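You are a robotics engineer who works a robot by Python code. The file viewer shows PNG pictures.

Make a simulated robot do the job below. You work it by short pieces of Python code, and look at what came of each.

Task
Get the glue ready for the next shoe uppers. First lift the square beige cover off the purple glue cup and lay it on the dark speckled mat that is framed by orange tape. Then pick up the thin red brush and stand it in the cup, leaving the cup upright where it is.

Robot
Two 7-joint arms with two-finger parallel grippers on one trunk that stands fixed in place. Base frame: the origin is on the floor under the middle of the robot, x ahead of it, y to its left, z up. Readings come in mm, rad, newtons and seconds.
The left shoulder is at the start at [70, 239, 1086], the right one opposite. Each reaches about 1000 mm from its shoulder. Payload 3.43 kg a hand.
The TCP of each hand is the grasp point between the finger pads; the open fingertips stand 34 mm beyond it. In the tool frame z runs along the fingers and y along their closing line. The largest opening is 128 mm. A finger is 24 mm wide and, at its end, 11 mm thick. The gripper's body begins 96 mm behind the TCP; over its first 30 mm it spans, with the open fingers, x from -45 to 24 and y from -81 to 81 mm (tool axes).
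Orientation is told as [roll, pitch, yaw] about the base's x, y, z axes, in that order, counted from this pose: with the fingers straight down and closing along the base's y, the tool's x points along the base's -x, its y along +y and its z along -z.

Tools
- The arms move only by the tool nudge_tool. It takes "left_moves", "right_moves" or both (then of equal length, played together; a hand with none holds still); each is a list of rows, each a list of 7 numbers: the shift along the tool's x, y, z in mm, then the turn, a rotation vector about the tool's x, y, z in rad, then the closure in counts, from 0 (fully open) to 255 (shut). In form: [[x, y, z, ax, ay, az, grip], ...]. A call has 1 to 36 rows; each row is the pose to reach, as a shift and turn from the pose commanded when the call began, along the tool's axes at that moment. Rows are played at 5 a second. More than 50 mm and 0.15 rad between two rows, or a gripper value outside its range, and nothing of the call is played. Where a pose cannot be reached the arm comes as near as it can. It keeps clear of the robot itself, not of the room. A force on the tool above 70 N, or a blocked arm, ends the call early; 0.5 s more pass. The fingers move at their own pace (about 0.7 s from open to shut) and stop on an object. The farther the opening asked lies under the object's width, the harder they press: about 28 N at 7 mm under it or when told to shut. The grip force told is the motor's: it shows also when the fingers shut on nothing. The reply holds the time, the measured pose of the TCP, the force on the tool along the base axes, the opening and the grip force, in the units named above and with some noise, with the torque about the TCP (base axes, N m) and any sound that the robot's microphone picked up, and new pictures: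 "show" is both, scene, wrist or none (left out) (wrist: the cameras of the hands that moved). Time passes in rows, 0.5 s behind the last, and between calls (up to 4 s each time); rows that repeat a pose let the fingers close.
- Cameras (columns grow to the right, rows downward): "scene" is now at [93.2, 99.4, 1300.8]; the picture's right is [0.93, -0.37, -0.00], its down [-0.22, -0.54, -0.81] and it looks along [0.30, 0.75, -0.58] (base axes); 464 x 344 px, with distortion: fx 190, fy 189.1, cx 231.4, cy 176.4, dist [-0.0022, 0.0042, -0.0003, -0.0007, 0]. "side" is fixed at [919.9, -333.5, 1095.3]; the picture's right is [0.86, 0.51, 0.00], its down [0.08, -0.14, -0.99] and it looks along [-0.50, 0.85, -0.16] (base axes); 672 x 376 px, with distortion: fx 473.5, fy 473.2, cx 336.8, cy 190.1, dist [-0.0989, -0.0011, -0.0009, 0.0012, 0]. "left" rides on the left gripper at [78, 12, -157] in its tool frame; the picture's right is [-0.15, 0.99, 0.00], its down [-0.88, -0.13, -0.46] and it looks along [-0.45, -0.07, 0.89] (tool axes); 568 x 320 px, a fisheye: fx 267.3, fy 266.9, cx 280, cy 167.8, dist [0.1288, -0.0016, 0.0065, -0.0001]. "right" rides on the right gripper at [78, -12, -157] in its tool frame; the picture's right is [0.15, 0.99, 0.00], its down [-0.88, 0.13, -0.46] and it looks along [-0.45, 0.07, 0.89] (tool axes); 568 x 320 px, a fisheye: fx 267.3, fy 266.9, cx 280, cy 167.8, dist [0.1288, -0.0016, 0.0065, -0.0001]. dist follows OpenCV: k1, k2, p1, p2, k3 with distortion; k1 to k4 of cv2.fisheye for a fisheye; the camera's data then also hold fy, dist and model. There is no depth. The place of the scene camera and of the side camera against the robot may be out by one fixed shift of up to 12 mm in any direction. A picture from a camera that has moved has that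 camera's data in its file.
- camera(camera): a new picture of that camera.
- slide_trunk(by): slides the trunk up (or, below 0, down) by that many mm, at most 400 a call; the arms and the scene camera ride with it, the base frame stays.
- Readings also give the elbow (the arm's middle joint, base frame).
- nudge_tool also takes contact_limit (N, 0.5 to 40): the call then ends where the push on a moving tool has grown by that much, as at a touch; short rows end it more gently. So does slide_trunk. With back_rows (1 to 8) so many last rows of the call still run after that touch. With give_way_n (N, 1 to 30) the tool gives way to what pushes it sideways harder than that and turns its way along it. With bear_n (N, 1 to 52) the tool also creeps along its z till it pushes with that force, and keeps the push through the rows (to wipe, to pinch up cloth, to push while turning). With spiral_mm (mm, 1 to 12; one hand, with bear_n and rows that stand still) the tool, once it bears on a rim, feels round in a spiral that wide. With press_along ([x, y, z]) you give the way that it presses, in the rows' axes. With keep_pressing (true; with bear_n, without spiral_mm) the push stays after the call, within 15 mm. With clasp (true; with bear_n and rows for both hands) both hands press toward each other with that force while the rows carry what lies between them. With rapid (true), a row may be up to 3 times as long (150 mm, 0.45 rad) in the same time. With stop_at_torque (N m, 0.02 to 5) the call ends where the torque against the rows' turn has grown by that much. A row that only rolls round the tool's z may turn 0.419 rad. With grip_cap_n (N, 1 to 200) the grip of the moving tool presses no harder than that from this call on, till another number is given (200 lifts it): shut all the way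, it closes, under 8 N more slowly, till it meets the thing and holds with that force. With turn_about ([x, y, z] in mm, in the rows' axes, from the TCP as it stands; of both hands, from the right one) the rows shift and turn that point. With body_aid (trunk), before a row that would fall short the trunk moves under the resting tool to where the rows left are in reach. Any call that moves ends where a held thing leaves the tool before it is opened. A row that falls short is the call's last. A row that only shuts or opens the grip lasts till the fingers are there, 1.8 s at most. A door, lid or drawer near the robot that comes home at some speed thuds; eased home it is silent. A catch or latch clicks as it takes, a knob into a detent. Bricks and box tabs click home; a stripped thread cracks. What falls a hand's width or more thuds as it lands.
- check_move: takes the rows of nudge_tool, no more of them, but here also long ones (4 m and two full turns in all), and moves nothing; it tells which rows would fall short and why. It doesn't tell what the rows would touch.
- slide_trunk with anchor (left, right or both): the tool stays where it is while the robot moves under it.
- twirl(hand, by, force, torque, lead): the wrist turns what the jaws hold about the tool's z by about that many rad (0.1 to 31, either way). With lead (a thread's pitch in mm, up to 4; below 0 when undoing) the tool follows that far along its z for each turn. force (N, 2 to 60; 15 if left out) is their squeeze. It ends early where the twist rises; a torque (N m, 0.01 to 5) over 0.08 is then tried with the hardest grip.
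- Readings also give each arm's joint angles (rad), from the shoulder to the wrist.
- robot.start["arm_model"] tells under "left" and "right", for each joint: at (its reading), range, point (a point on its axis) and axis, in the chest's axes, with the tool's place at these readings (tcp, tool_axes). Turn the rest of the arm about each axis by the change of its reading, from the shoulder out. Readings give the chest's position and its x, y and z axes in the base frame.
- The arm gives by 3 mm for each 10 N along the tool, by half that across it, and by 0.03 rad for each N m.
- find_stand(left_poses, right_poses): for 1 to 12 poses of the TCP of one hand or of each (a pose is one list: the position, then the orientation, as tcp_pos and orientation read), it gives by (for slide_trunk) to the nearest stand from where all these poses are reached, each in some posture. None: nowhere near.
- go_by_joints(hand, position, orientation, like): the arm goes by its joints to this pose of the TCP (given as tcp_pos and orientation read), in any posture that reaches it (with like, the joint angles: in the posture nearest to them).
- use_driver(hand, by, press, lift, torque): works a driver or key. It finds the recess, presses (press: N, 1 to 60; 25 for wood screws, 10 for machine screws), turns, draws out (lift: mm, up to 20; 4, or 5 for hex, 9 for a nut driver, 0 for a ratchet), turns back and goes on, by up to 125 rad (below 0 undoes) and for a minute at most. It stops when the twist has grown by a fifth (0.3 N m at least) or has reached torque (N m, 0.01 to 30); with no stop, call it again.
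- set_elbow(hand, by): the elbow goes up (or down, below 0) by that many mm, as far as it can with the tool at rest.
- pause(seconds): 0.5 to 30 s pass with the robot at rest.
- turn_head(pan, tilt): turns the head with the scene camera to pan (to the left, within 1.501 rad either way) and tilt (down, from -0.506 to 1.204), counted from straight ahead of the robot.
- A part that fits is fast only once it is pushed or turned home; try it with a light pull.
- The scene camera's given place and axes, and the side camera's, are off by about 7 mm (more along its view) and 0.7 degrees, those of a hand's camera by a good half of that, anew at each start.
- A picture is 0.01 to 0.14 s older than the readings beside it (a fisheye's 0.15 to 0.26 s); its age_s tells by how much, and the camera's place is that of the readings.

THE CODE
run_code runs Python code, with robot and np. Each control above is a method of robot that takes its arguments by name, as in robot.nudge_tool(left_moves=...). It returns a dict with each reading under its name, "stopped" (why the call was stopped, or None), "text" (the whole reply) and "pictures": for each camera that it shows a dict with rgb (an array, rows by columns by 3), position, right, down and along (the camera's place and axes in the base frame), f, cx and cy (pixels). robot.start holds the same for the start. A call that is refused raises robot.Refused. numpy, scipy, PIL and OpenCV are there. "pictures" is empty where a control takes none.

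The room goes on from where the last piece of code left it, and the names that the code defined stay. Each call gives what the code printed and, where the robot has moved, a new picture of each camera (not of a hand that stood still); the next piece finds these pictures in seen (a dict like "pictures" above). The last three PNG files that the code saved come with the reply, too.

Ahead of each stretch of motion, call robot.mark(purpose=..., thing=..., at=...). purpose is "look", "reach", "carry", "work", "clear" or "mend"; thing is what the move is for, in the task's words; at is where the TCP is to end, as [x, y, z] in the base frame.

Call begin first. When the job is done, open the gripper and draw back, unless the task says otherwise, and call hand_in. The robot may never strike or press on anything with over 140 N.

Request:
begin()

```text
The code runs in /workdir/runs/start0.
time_s: 0.0
left_tcp_pos: [420.2, 463.6, 1018.0]
left_orientation: [0.0, 0.003, 0.002]
left_wrist_force: [-0.7, -0.4, -0.4]
left_ft_torque: [-0.02, 0.04, -0.03]
left_grip_width: 127.9
left_gripper_force: 0.1
left_joint angles: [1.611, 1.37, -1.089, 2.094, 1.855, -2.012, 0.791]
left_elbow: [182.0, 654.8, 1106.0]
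right_tcp_pos: [602.0, 19.0, 1110.7]
right_orientation: [-0.002, -0.001, -0.002]
right_wrist_force: [-0.4, 0.2, 0.2]
right_ft_torque: [-0.02, -0.01, -0.01]
right_grip_width: 127.7
right_gripper_force: 0.1
right_joint angles: [1.939, 0.164, -1.408, 1.337, -1.258, 1.859, -1.892]
right_elbow: [465.6, -278.6, 1247.8]
trunk travel left (down, up): [-566.0, 374.0]
chest position: [3.0, 1.4, 1085.2]
chest axes: [[1.0, 0.0004, -0.0036], [-0.0004, 1.0, -0.0019], [0.0036, 0.0019, 1.0]]
head pan, tilt: [1.192, 0.621]
at 0 s; pictures: scene, right, left, side
```

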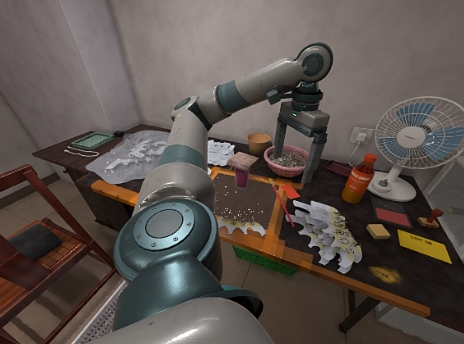

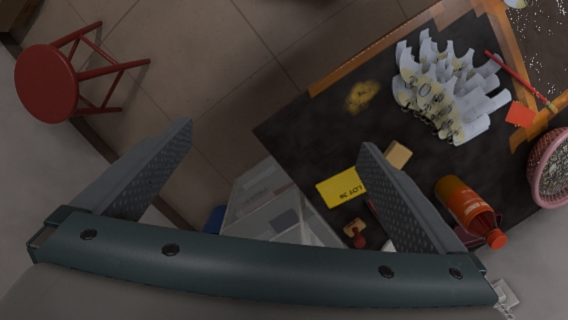

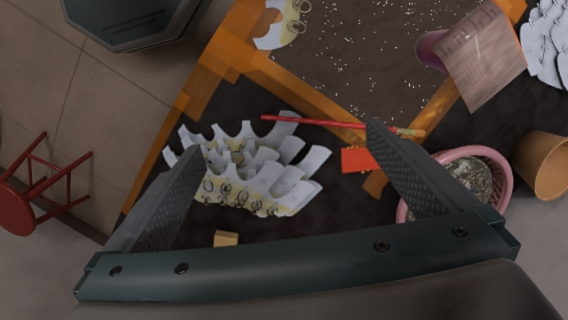

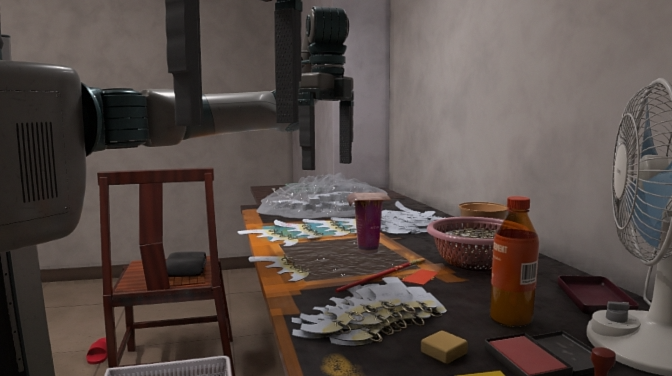

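```python
import cv2, json
from PIL import Image
st=robot.start
print(st.keys())
for k,p in st['pictures'].items():
    print(k,{a:(b if a!='rgb' else b.shape) for a,b in p.items()})
print(json.dumps(st['arm_model'],default=lambda o:o.tolist()))
def big(p,name,box=None,s=3):
    im=p['rgb']
    if box: im=im[box[1]:box[3],box[0]:box[2]]
    Image.fromarray(cv2.resize(im,None,fx=s,fy=s,interpolation=cv2.INTER_CUBIC)).save(name)
P=st['pictures']
big(P['left'],'l.png',None,3)
big(P['side'],'s.png',(230,160,530,340),5)
big(P['scene'],'c.png',(190,120,370,280),7)
```

```text
dict_keys(['stopped', 'text', 'time_s', 'left_tcp_pos', 'left_orientation', 'left_wrist_force', 'left_ft_torque', 'left_grip_width', 'left_gripper_force', 'left_joint angles', 'left_elbow', 'right_tcp_pos', 'right_orientation', 'right_wrist_force', 'right_ft_torque', 'right_grip_width', 'right_gripper_force', 'right_joint angles', 'right_elbow', 'trunk travel left (down, up)', 'chest position', 'chest axes', 'head pan, tilt', 'pictures', 'arm_model'])
scene {'position': array([  93.2,   99.4, 1300.8]), 'right': array([ 0.9291, -0.3697, -0.0027]), 'down': array([-0.2181, -0.5423, -0.8114]), 'along': array([ 0.2985,  0.7545, -0.5845]), 'f': 190.0, 'cx': 231.4, 'cy': 176.4, 'fy': 189.1, 'dist': array([-0.0022,  0.0042, -0.0003, -0.0007,  0.    ]), 'model': 'radial', 'age_s': 0.037, 'rgb': (344, 464, 3)}
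right {'position': array([ 525.2,    7. , 1268.6]), 'right': array([-1.476e-01,  9.890e-01, -4.000e-04]), 'down': array([0.8813, 0.1318, 0.4539]), 'along': array([ 0.4491,  0.0667, -0.891 ]), 'f': 267.3, 'cx': 280.0, 'cy': 167.8, 'fy': 266.9, 'dist': array([ 1.288e-01, -1.600e-03,  6.500e-03, -1.000e-04]), 'model': 'fisheye', 'age_s': 0.209, 'rgb': (320, 568, 3)}
left {'position': array([ 343.2,  474.7, 1177.3]), 'right': array([ 1.459e-01,  9.893e-01, -8.000e-04]), 'down': array([ 0.8808, -0.1296,  0.4555]), 'along': array([ 0.4505, -0.0671, -0.8902]), 'f': 267.3, 'cx': 280.0, 'cy': 167.8, 'fy': 266.9, 'dist': array([ 1.288e-01, -1.600e-03,  6.500e-03, -1.000e-04]), 'model': 'fisheye', 'age_s': 0.225, 'rgb': (320, 568, 3)}
side {'position': array([ 919.9, -333.5, 1095.3]), 'right': array([0.863 , 0.5052, 0.    ]), 'down': array([ 0.0832, -0.1422, -0.9863]), 'along': array([-0.4983,  0.8512, -0.1647]), 'f': 473.5, 'cx': 336.8, 'cy': 190.1, 'fy': 473.2, 'dist': array([-0.0989, -0.0011, -0.0009,  0.0012,  0.    ]), 'model': 'radial', 'age_s': 0.035, 'rgb': (376, 672, 3)}
{"left": {"at": [1.61146, 1.36991, -1.08891, 2.09387, 1.85494, -2.01167, 0.79029], "range": [[-1.15192, 2.96706], [-0.40143, 2.56563], [-2.56563, 2.56563], [0.03491, 2.51327], [-2.86234, 2.86234], [-2.00713, 2.00713], [-3.00197, 3.00197]], "point": [[66.1, 161.2, 0.9], [66.1, 237.3, 1.1], [91.7, 363.3, 2.4], [179.1, 651.3, 22.0], [266.8, 606.8, 76.7], [412.0, 459.5, 174.8], [412.3, 459.7, 119.8]], "axis": [[0.0, -1.0, -0.0019], [-0.0443, -0.0019, 0.999], [-0.1993, -0.9799, -0.0107], [0.4929, -0.0908, -0.8653], [-0.6341, 0.6435, -0.4287], [-0.7101, -0.7041, -0.0066], [-0.0063, -0.003, 1.0]], "slides": [false, false, false, false, false, false, false], "tcp": [413.4, 460.2, -61.2], "tool_axes": [[-1.0, -0.0006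, -0.0063], [-0.0006, 1.0, 0.003], [0.0063, 0.003, -1.0]]}, "right": {"at": [1.93924, 0.16336, -1.40778, 1.33622, -1.25838, 1.85912, -1.89264], "range": [[-1.15192, 2.96706], [-0.40143, 2.56563], [-2.56563, 2.56563], [0.03491, 2.51327], [-2.86234, 2.86234], [-2.00713, 2.00713], [-3.00197, 3.00197]], "point": [[66.1, -165.4, 0.3], [66.1, -241.5, 0.1], [184.2, -262.5, 46.2], [462.8, -279.7, 160.6], [523.8, -194.4, 201.5], [592.8, 13.6, 267.6], [593.2, 13.7, 212.6]], "axis": [[0.0, -1.0, -0.0019], [0.3636, 0.0018, -0.9316], [0.9192, -0.1632, 0.3584], [-0.3833, -0.1619, 0.9093], [0.3016, 0.9086, 0.2889], [-0.9485, 0.3166, -0.0056], [0.0068, 0.0027, -1.0]], "slides": [false, false, false, false, false, false, false], "tcp": [594.4, 14.2, 31.6], "tool_axes": [[-1.0, 0.0004, -0.0068], [0.0004, 1.0, 0.0027], [0.0068, 0.0027, -1.0]]}}
at 0 s; pictures: l.png, s.png, c.png
```

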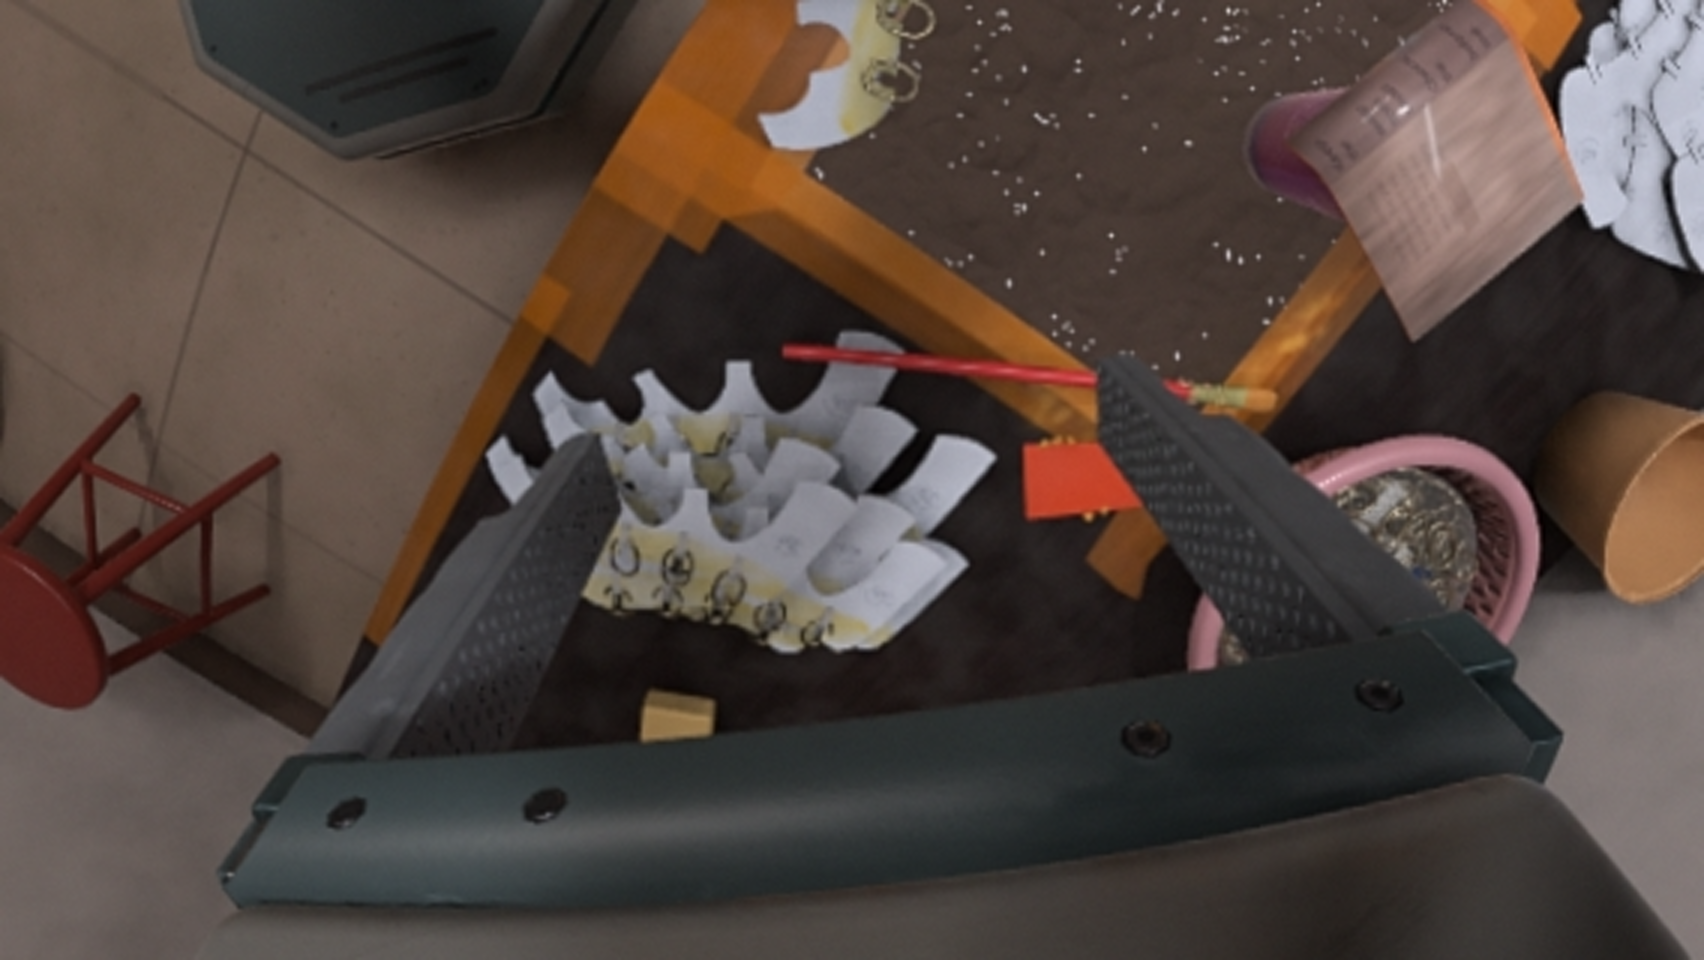

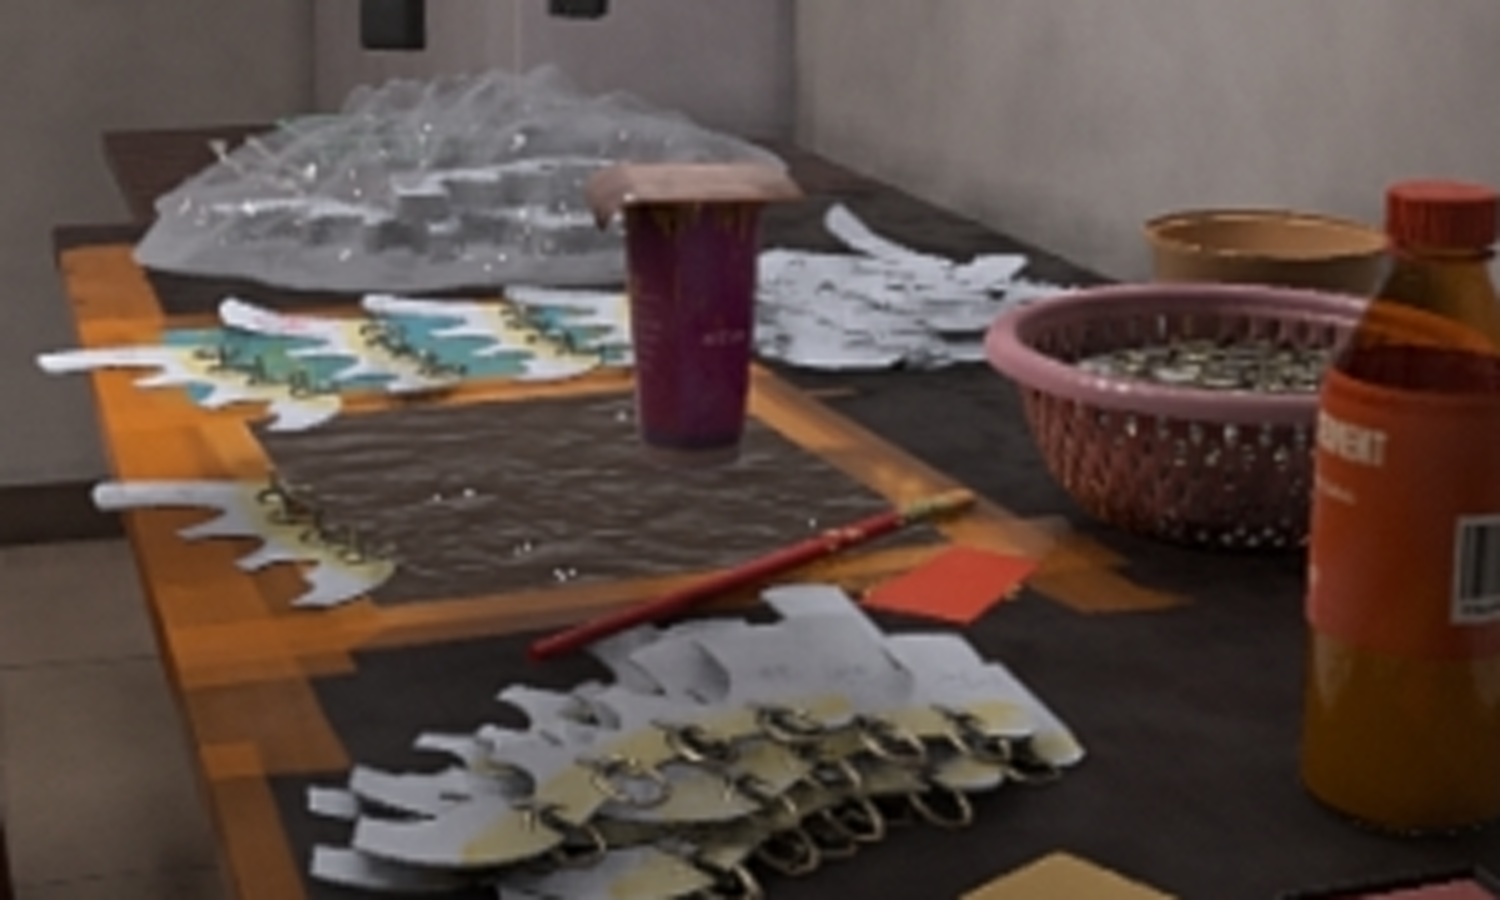

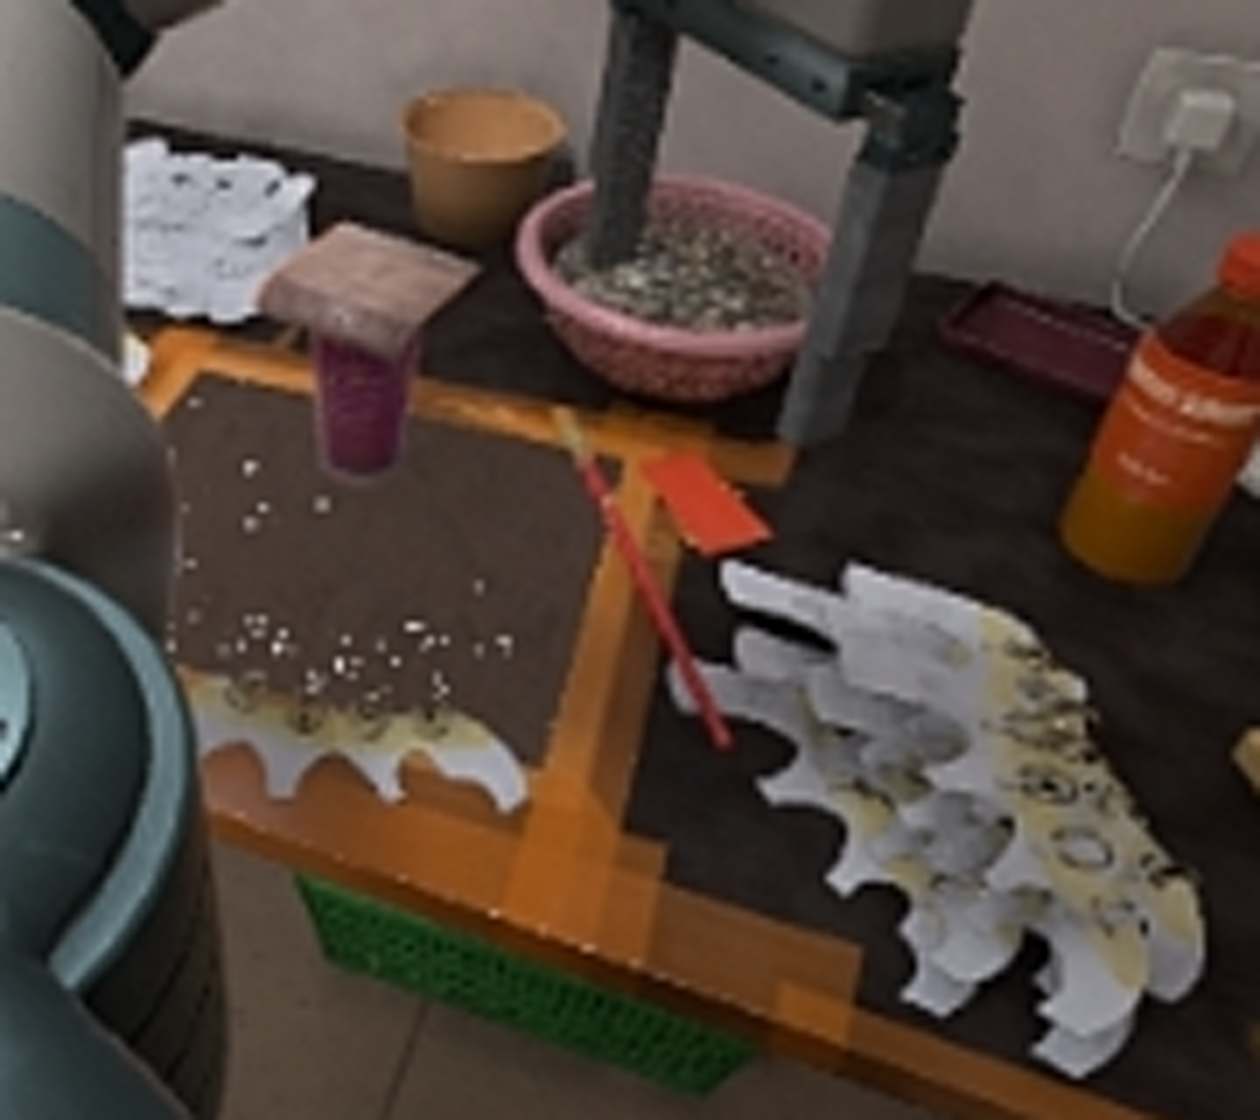

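```python
from scipy.spatial.transform import Rotation as Rot
from scipy.optimize import least_squares
def Kof(p): return np.array([[p['f'],0,p['cx']],[0,p.get('fy',p['f']),p['cy']],[0,0,1.]])
def Rc(p): return np.stack([p['right'],p['down'],p['along']],1)
def ray(p,uv):
    pts=np.array(uv,float).reshape(1,1,2)
    if p['model']=='fisheye': n=cv2.fisheye.undistortPoints(pts,Kof(p),np.array(p['dist'],float))
    else: n=cv2.undistortPoints(pts,Kof(p),np.array(p['dist'],float))
    d=Rc(p)@np.array([n[0,0,0],n[0,0,1],1]); return np.array(p['position'],float),d/np.linalg.norm(d)
def proj(p,X):
    X=np.array(X,float).reshape(-1,3); c=(X-p['position'])@Rc(p)
    if p['model']=='fisheye': uv,_=cv2.fisheye.projectPoints(c.reshape(-1,1,3),np.zeros(3),np.zeros(3),Kof(p),np.array(p['dist'],float))
    else: uv,_=cv2.projectPoints(c.reshape(-1,1,3),np.zeros(3),np.zeros(3),Kof(p),np.array(p['dist'],float))
    return uv.reshape(-1,2)
def tri(obs):
    A=np.zeros((3,3));b=np.zeros(3)
    for p,uv in obs:
        o,d=ray(p,uv);M=np.eye(3)-np.outer(d,d);A+=M;b+=M@o
    X=np.linalg.solve(A,b)
    return X.round(1),[ (proj(p,X)[0]-uv).round(1).tolist() for p,uv in obs]
def onz(p,uv,z):
    o,d=ray(p,uv);return (o+d*(z-o[2])/d[2]).round(1)
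def crop(p,name,box,s,marks=None,grid=10):
    im=p['rgb'][box[1]:box[3],box[0]:box[2]]
    im=cv2.resize(im,None,fx=s,fy=s,interpolation=cv2.INTER_CUBIC).copy()
    im=(255*(im/255.)**0.75).astype(np.uint8)
    for u in range((box[0]//grid+1)*grid,box[2],grid):
        x=int((u-box[0]+.5)*s); cv2.line(im,(x,0),(x,8),(255,255,0),1); cv2.putText(im,str(u),(x-12,20),0,0.4,(255,255,0),1)
    for v in range((box[1]//grid+1)*grid,box[3],grid):
        y=int((v-box[1]+.5)*s); cv2.line(im,(0,y),(8,y),(255,255,0),1); cv2.putText(im,str(v),(10,y+4),0,0.4,(255,255,0),1)
    if marks is not None:
        for uv in proj(p,marks):
            cv2.circle(im,(int((uv[0]-box[0]+.5)*s),int((uv[1]-box[1]+.5)*s)),2,(0,255,0),-1)
    Image.fromarray(im).save(name)
def avg(cam,n=8):
    ps=[robot.camera(camera=cam)['pictures'][cam] for i in range(n)]
    q=dict(ps[-1]); q['rgb']=np.mean([x['rgb'] for x in ps],0).round().astype(np.uint8); return q
A={c:avg(c) for c in ['left','right','scene','side']}
for c in A: print(c,A[c]['position'],A[c]['along'])
crop(A['left'],'l.png',(390,0,550,130),9)
crop(A['side'],'s.png',(335,180,405,260),14)
crop(A['scene'],'c.png',(215,140,275,200),18)
```

```text
left [ 343.2  474.7 1177.3] [ 0.4505 -0.0671 -0.8902]
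right [ 525.2    7.  1268.6] [ 0.4491  0.0667 -0.891 ]
scene [  93.2   99.4 1300.8] [ 0.2985  0.7545 -0.5845]
side [ 919.9 -333.5 1095.3] [-0.4983  0.8512 -0.1647]
at 0 s; pictures: l.png, s.png, c.png
```

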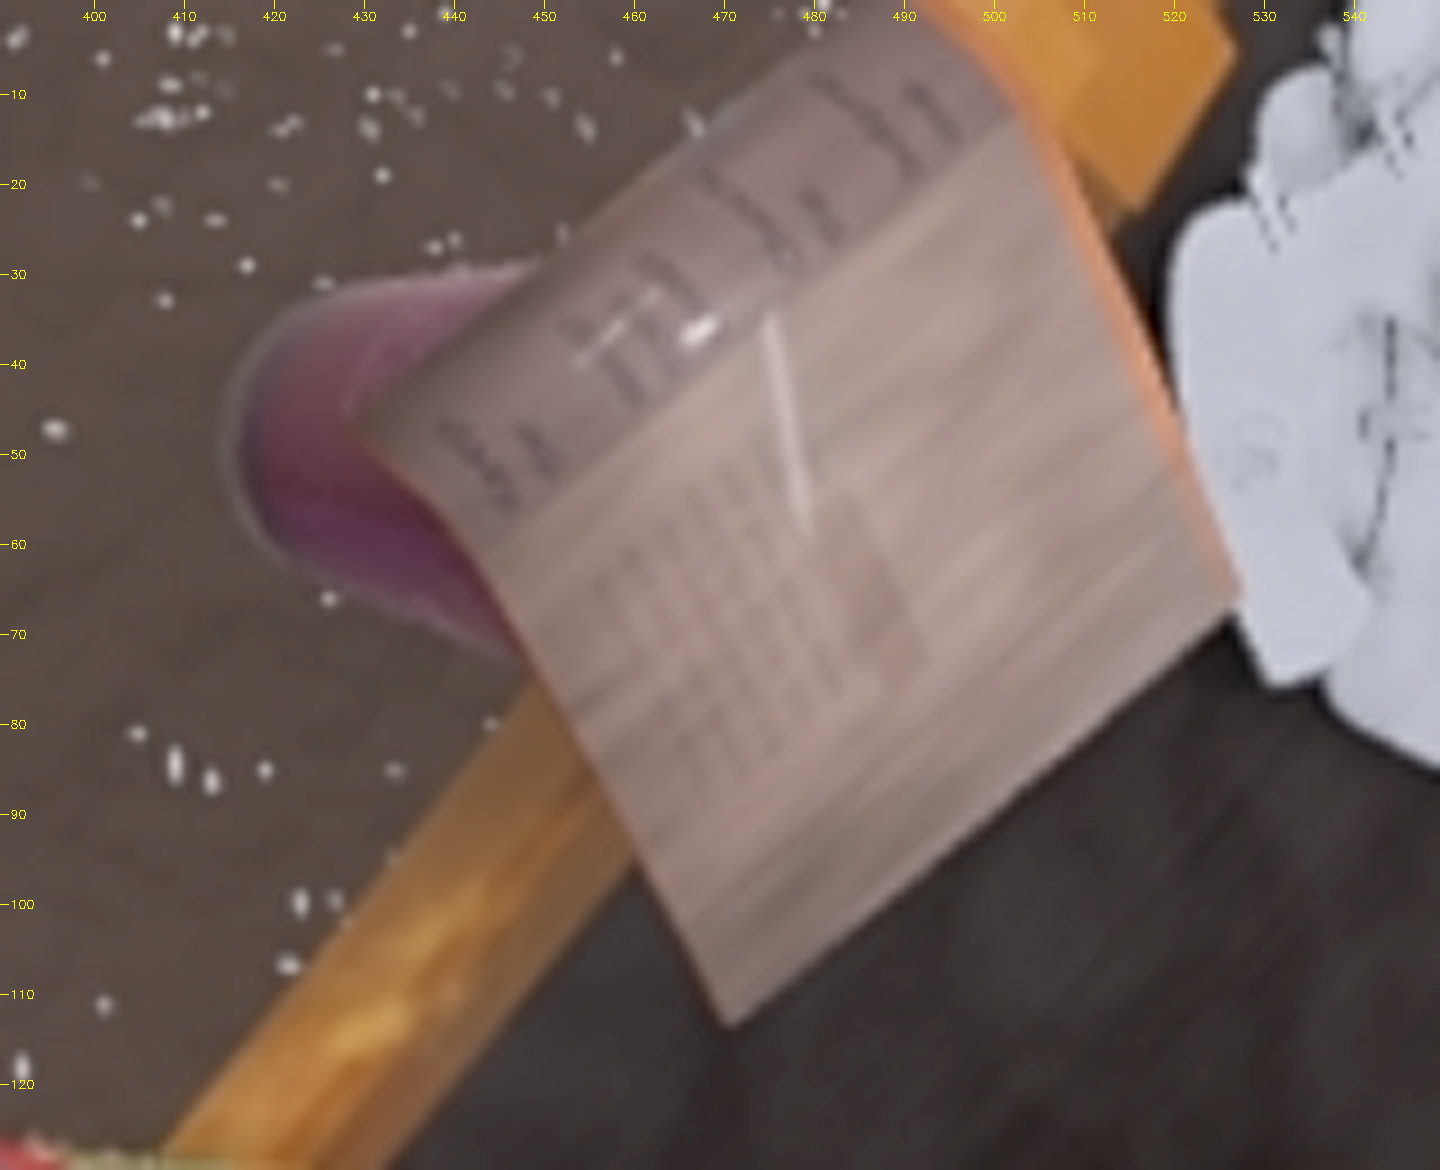

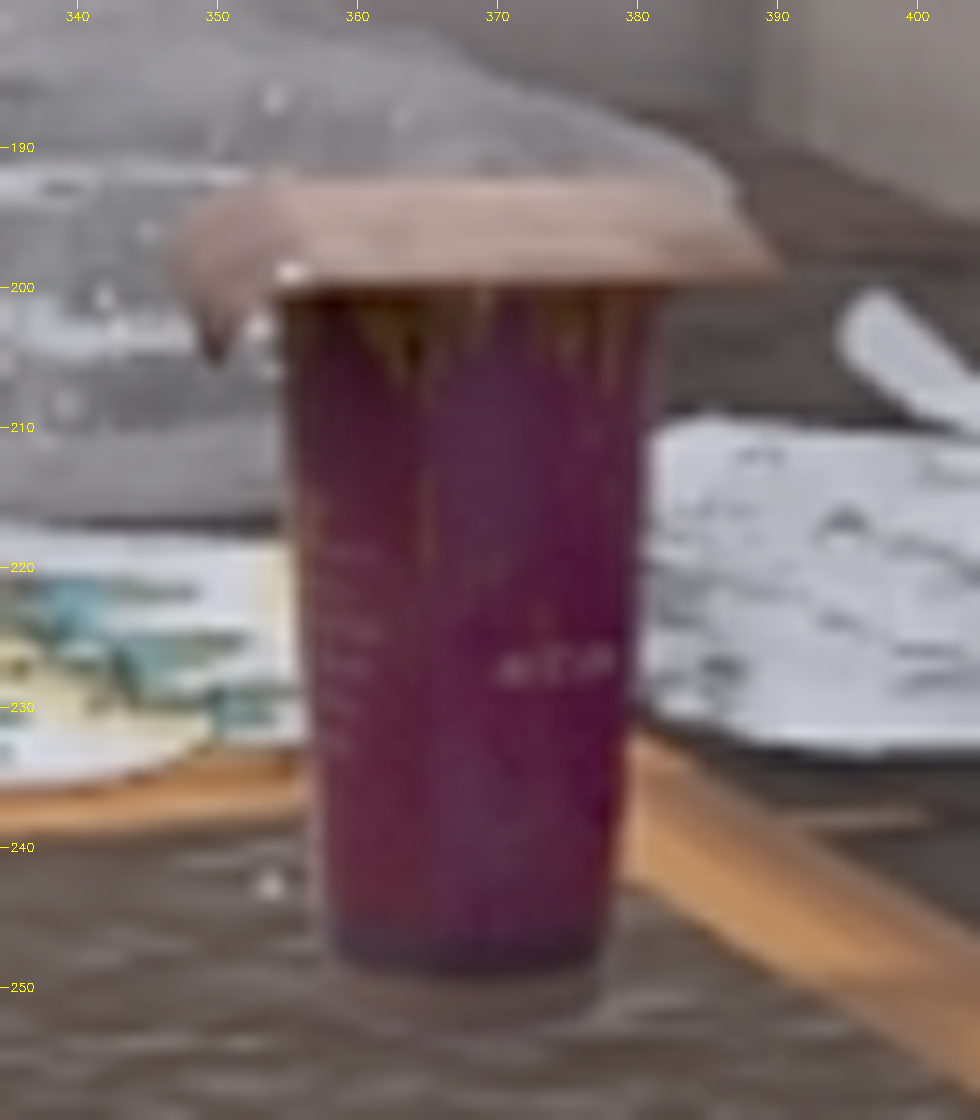

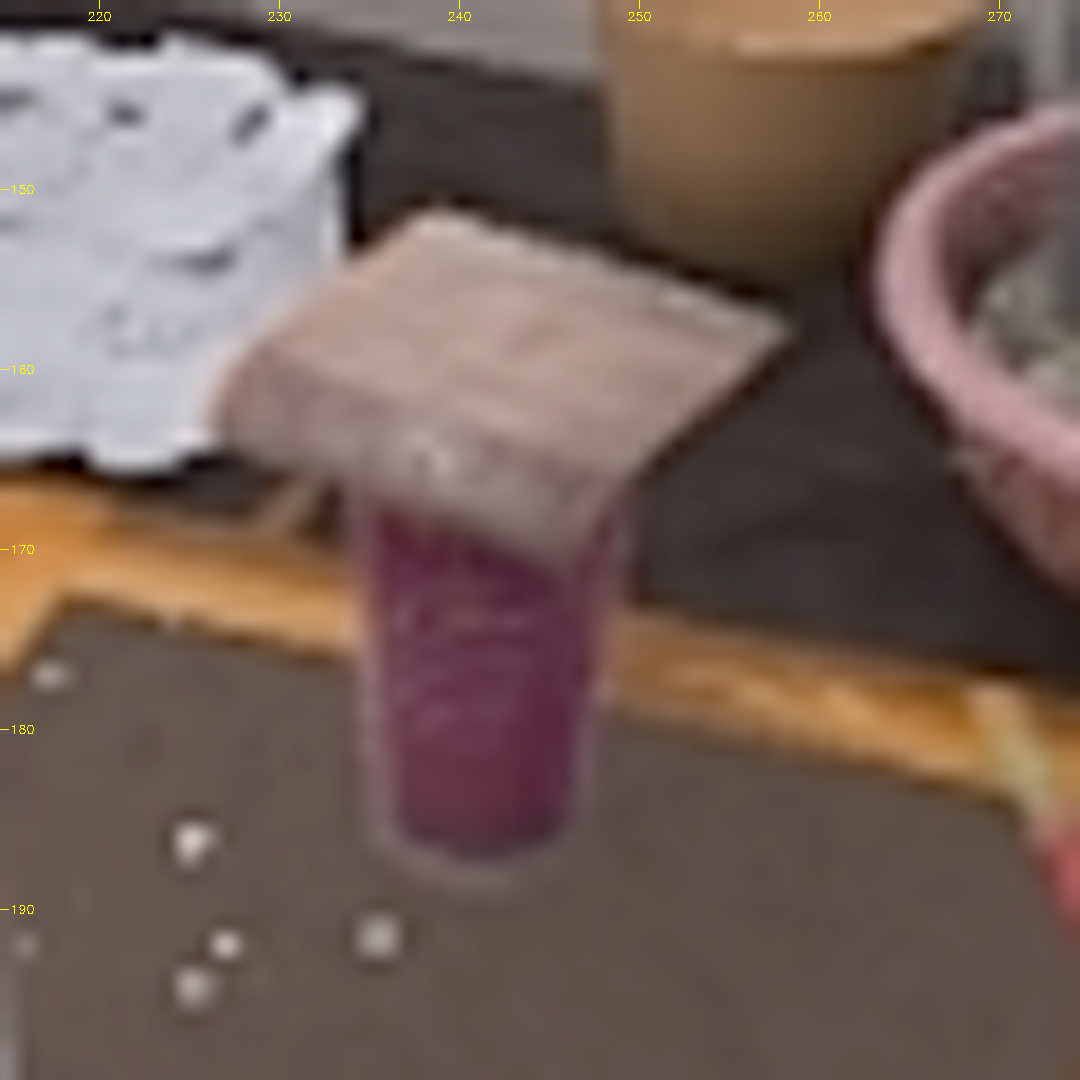

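```python
crop(A['left'],'l.png',(240,40,440,190),8)
crop(A['side'],'s.png',(300,230,450,305),10)
crop(A['scene'],'c.png',(255,170,315,240),16)
```

```text
at 0 s; pictures: l.png, s.png, c.png
```

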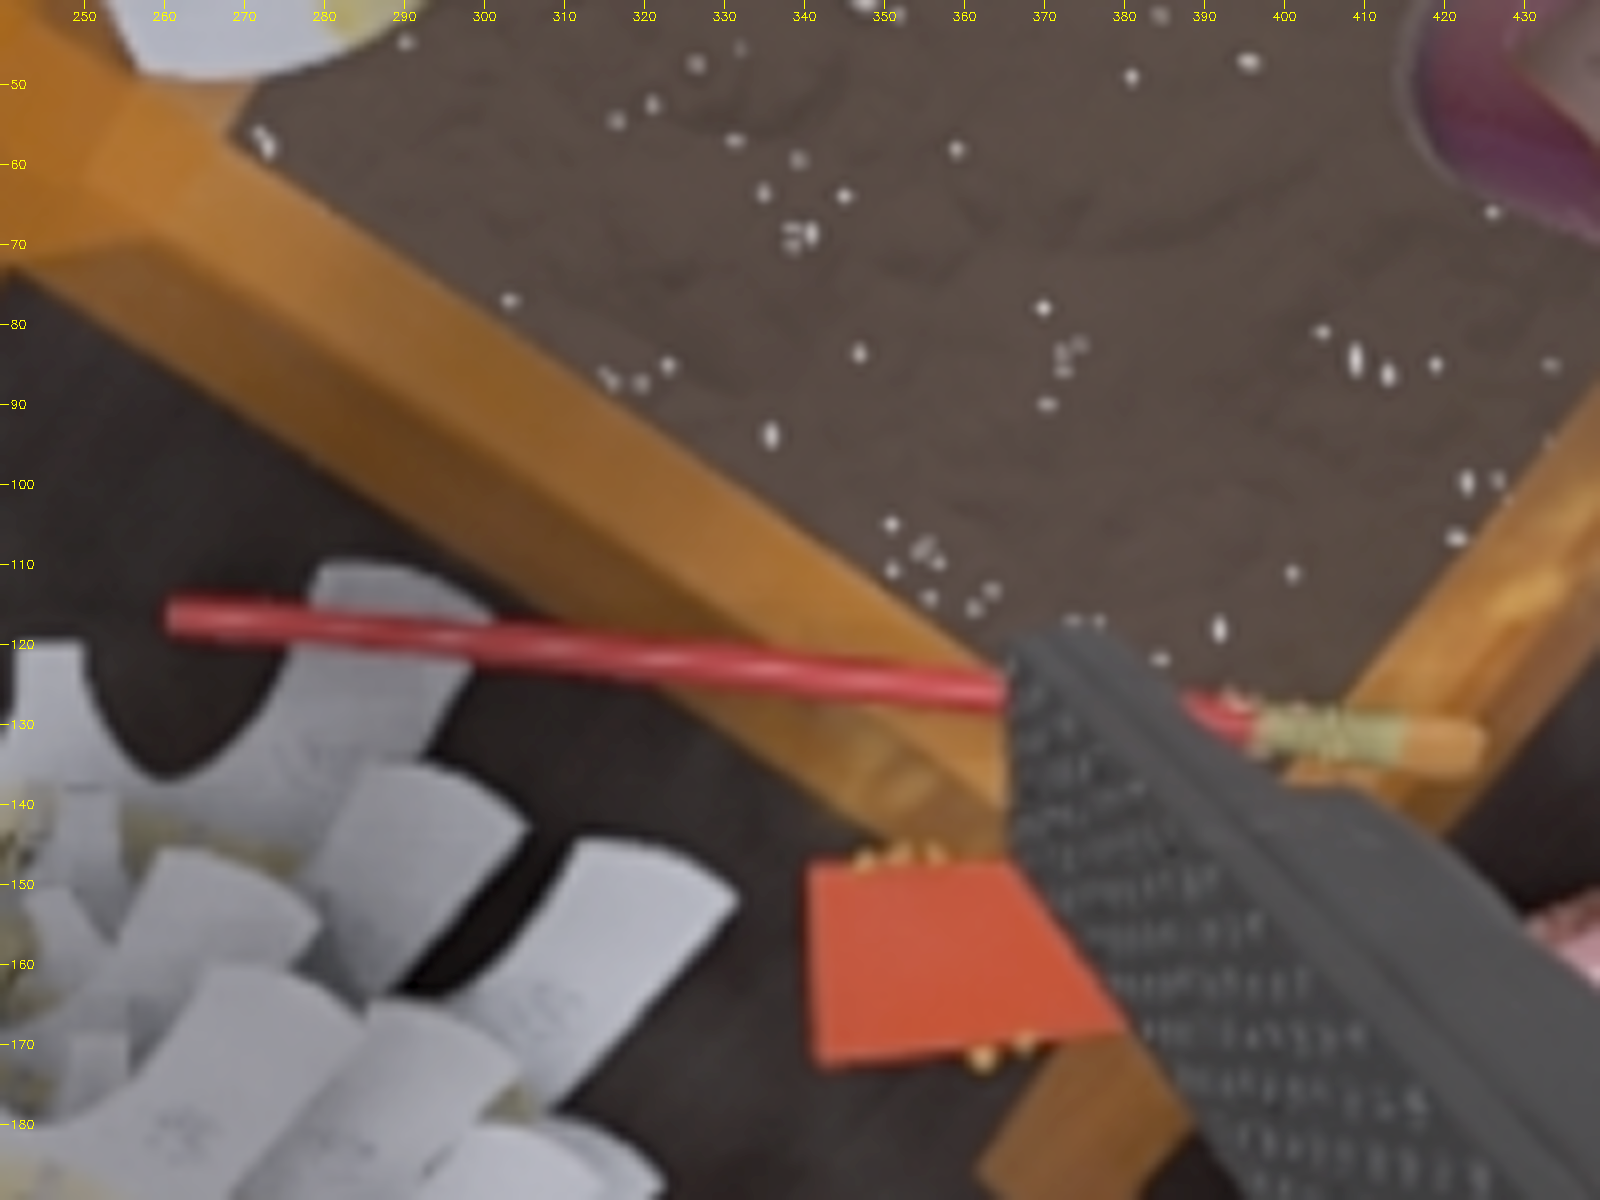

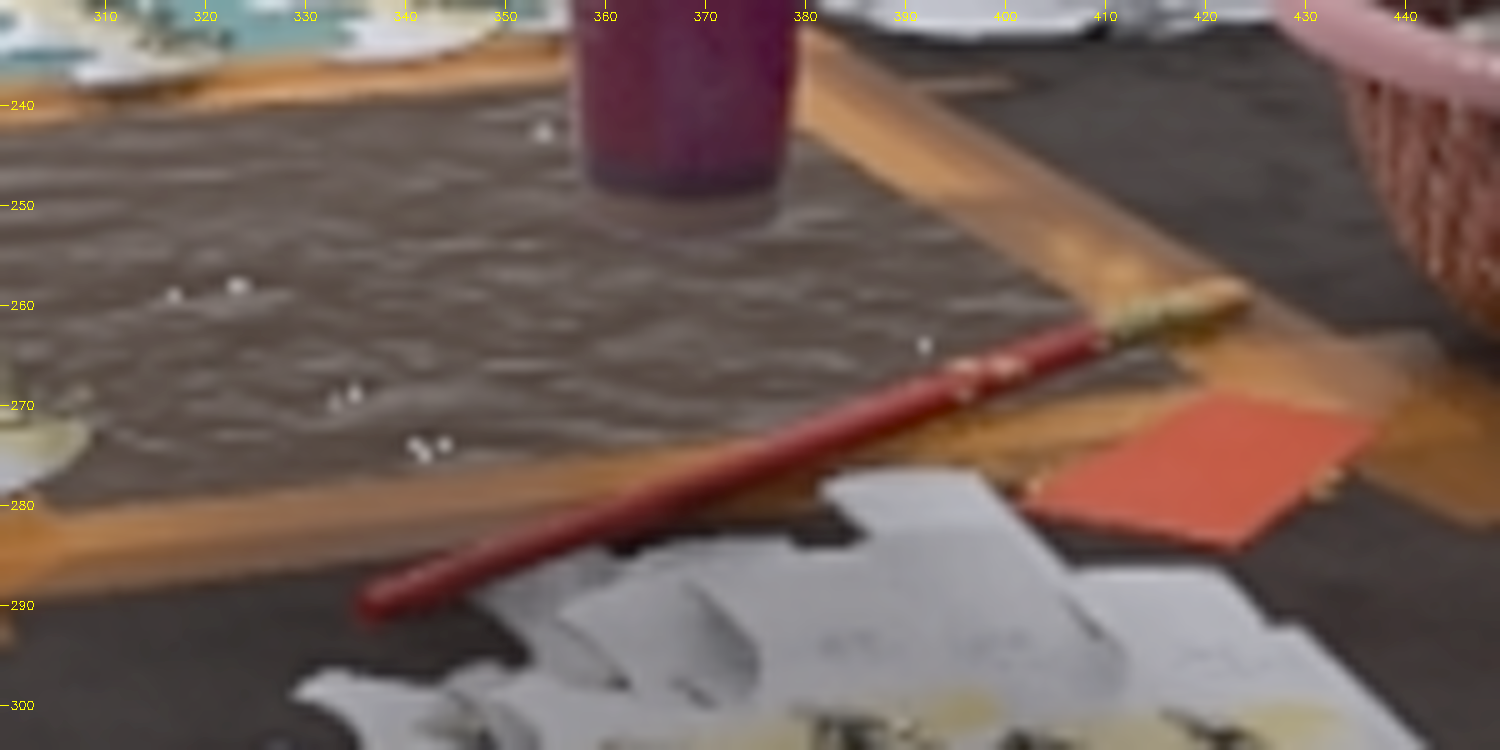

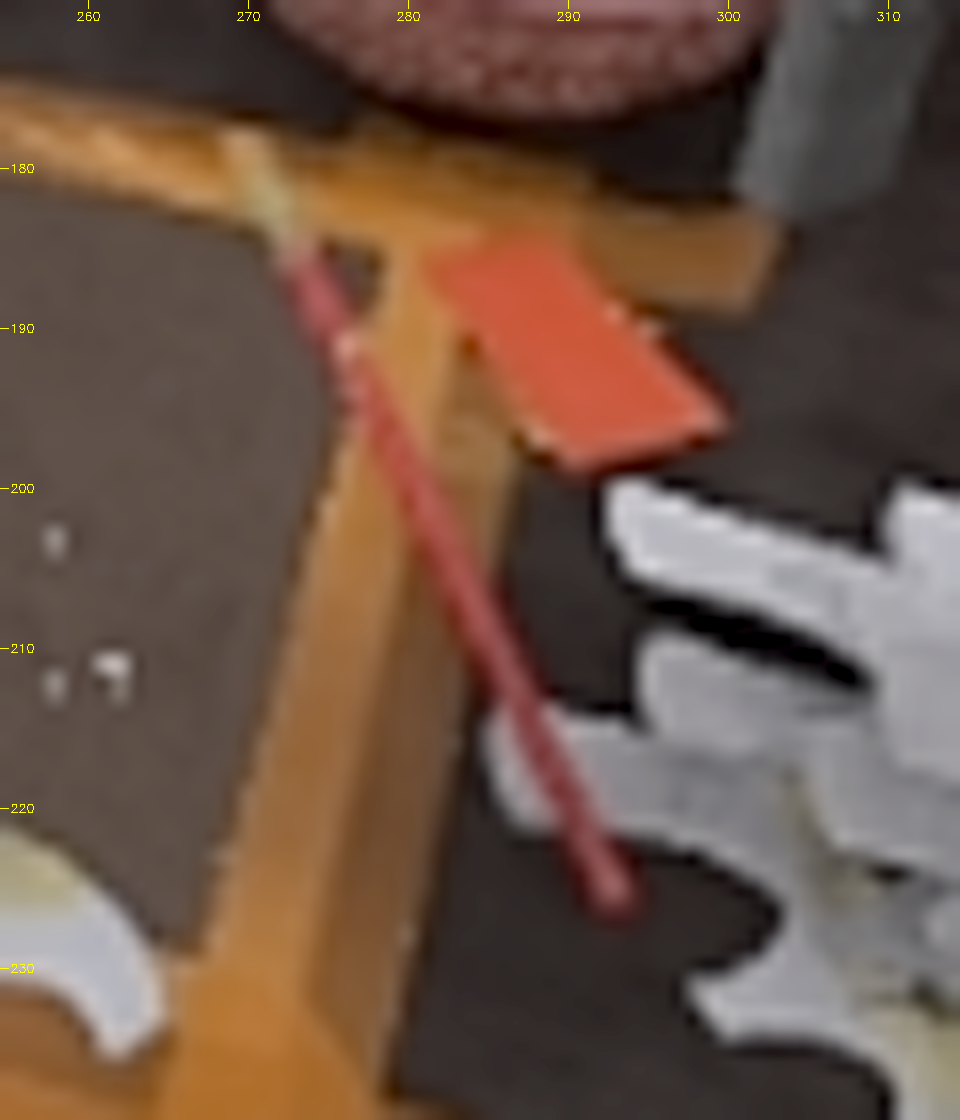

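```python
crop(A['right'],'r.png',(460,0,568,150),8)
```

```text
at 0 s; pictures: r.png
```

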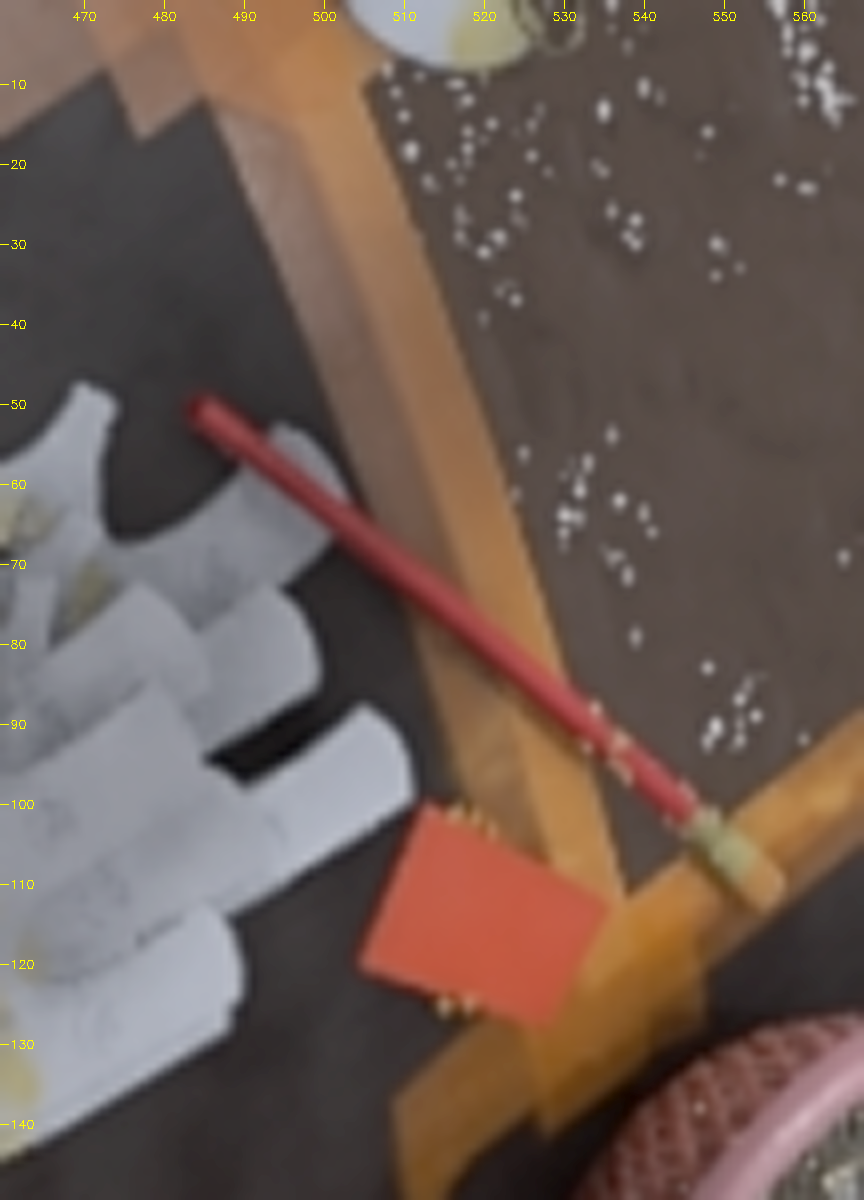

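```python
obs={
'b_end':{'left':(260.3,116.3),'right':(483.8,50.4),'side':(336.2,290.2),'scene':(293.2,225.8)},
'b_tip':{'left':(425.2,132.5),'right':(556.3,111.8),'side':(424.2,258.8),'scene':(269.2,177.8)},
'b_fer':{'left':(396.5,130.2),'right':(546.3,102.3),'side':(409.7,262.6),'scene':(272.8,185.3)},
'card1':{'left':(340.4,147.4),'right':(512.4,99.5),'side':(401,280),'scene':(290.5,199.3)},
'card2':{'left':(341.6,172.9),'right':(504.2,120.2),'side':(423.3,284.3),'scene':(300.3,196.3)},
'card3':{'right':(527.5,128),'side':(437.8,271.8),'scene':(289.3,183.5)},
'card4':{'right':(535.8,112.7),'side':(421,268.6),'scene':(281,185.8)},
'mat1':{'left':(267.6,56.6),'right':(504.7,10.5),'scene':(266.8,229.5),'side':(304.5,280.7)},
'mat2':{'right':(537.7,111.3),'scene':(278.7,185),'side':(420,267.7)},
'cvA':{'left':(470.6,113.8),'side':(391,199),'scene':(258.7,157.6)},
'cvB':{'left':(527.5,66.5),'side':(382.5,192.2),'scene':(238.6,151)},
'cvC':{'left':(427.8,47.3),'side':(350,206),'scene':(245.8,171.6)},
}
def adj(p,x):
    q=dict(p);R=Rot.from_rotvec(x[3:]).as_matrix()
    q['position']=p['position']+x[:3]
    for k in ['right','down','along']: q[k]=R@p[k]
    return q
def bundle(cams,obs,sig):
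    names=list(cams);pts=list(obs)
    X0=[tri([(cams[c],uv) for c,uv in obs[n].items()])[0] for n in pts]
    def res(x):
        r=[];C={}
        for i,c in enumerate(names):
            C[c]=adj(cams[c],x[6*i:6*i+6]); r+=list(x[6*i:6*i+3]/sig[c][0])+list(x[6*i+3:6*i+6]/sig[c][1])
        X=x[6*len(names):].reshape(-1,3)
        for n,Xn in zip(pts,X):
            for c,uv in obs[n].items(): r+=list((proj(C[c],Xn)[0]-uv)/0.5)
        return np.array(r)
    s=least_squares(res,np.r_[np.zeros(6*len(names)),np.ravel(X0)],x_scale='jac',loss='soft_l1',f_scale=2)
    C={c:adj(cams[c],s.x[6*i:6*i+6]) for i,c in enumerate(names)}
    for i,c in enumerate(names): print(c,s.x[6*i:6*i+3].round(1),np.degrees(s.x[6*i+3:6*i+6]).round(2))
    X=dict(zip(pts,s.x[6*len(names):].reshape(-1,3)))
    for n in pts: print(n,X[n].round(1),[(proj(C[c],X[n])[0]-uv).round(1).tolist() for c,uv in obs[n].items()])
    return C,X
sig={'left':(2.5,.004),'right':(2.5,.004),'scene':(6,.007),'side':(6,.007)}
C,X=bundle(A,obs,sig)
```

```text
left [-1.   0.1  1.6] [ 0.11 -0.11 -0.08]
right [ 2.5  1.2 -0. ] [-0.06 -0.17 -0.13]
scene [-1.8 -6.7 -4. ] [-0.57  0.16  0.28]
side [-6.2 -1.6 -5.2] [-0.1   0.49  0.17]
b_end [461.5 424.4 745.2] [[-0.0, -0.2], [0.3, 0.2], [0.1, -0.0], [0.4, 0.5]]
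b_tip [534.3 719.1 738.4] [[0.3, 0.5], [-0.1, -0.3], [-0.3, 0.1], [-0.2, 0.2]]
b_fer [520.4 659.6 743.8] [[0.5, 0.4], [-0.5, -0.6], [-0.3, 0.1], [0.4, -0.4]]
card1 [542.  556.1 737.6] [[0.0, 0.2], [0.1, 0.3], [-0.5, 0.3], [-0.3, -0.4]]
card2 [593.6 555.5 738.1] [[-0.2, -0.3], [-0.0, 0.2], [0.1, -0.0], [-0.1, -0.3]]
card3 [595.9 640.5 739.9] [[0.1, 0.2], [0.0, -0.1], [-0.1, 0.7]]
card4 [554.  646.4 738.8] [[-0.2, 0.1], [-0.1, -0.1], [-0.2, -0.1]]
mat1 [368.1 451.6 739.1] [[-0.2, -0.2], [0.1, -0.0], [0.1, -0.1], [0.4, 0.1]]
mat2 [548.9 654.1 737.4] [[0.2, 0.0], [0.2, 0.2], [-0.0, 0.1]]
cvA [452.8 702.2 882.2] [[-0.1, 0.1], [0.0, -0.0], [-0.4, -0.1]]
cvB [395.5 782.7 884.1] [[-0.3, -0.3], [1.1, -0.6], [-0.1, 0.0]]
cvC [369.8 645.8 866.7] [[0.1, 0.0], [-0.2, 0.1], [0.2, -0.0]]
at 0 s; pictures: none, as the robot has not moved
```

```python
def ortho(p,z,xr,yr,s,name,marks=None,grid=50):
    # picture: up = +x, left = +y
    xs=np.arange(xr[1],xr[0],-1/s);ys=np.arange(yr[1],yr[0],-1/s)
    G=np.stack(list(np.meshgrid(xs,ys,indexing='ij'))+[np.full((len(xs),len(ys)),z)],-1)
    uv=proj(p,G.reshape(-1,3)).reshape(len(xs),len(ys),2).astype(np.float32)
    im=cv2.remap(p['rgb'],uv[...,0],uv[...,1],cv2.INTER_CUBIC)
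    im=(255*(im/255.)**0.75).astype(np.uint8)
    for x in range((xr[0]//grid+1)*grid,xr[1],grid):
        r=int((xr[1]-x)*s);cv2.putText(im,'x%d'%x,(2,r+4),0,0.4,(255,255,0),1)
        for y in range((yr[0]//grid+1)*grid,yr[1],grid):
            c=int((yr[1]-y)*s);cv2.drawMarker(im,(c,r),(255,255,0),0,6)
            cv2.putText(im,'y%d'%y,(c-14,12),0,0.4,(255,255,0),1)
    if marks is not None:
        for m in marks: cv2.circle(im,(int((yr[1]-m[1])*s),int((xr[1]-m[0])*s)),2,(0,255,0),-1)
    Image.fromarray(im).save(name)
ortho(C['left'],738,(100,800),(300,1000),1.6,'l.png')
ortho(C['scene'],738,(100,800),(300,1000),1.6,'c.png')
ortho(C['side'],738,(100,800),(300,1000),1.6,'s.png')
```

```text
at 0 s; pictures: l.png, c.png, s.png
```

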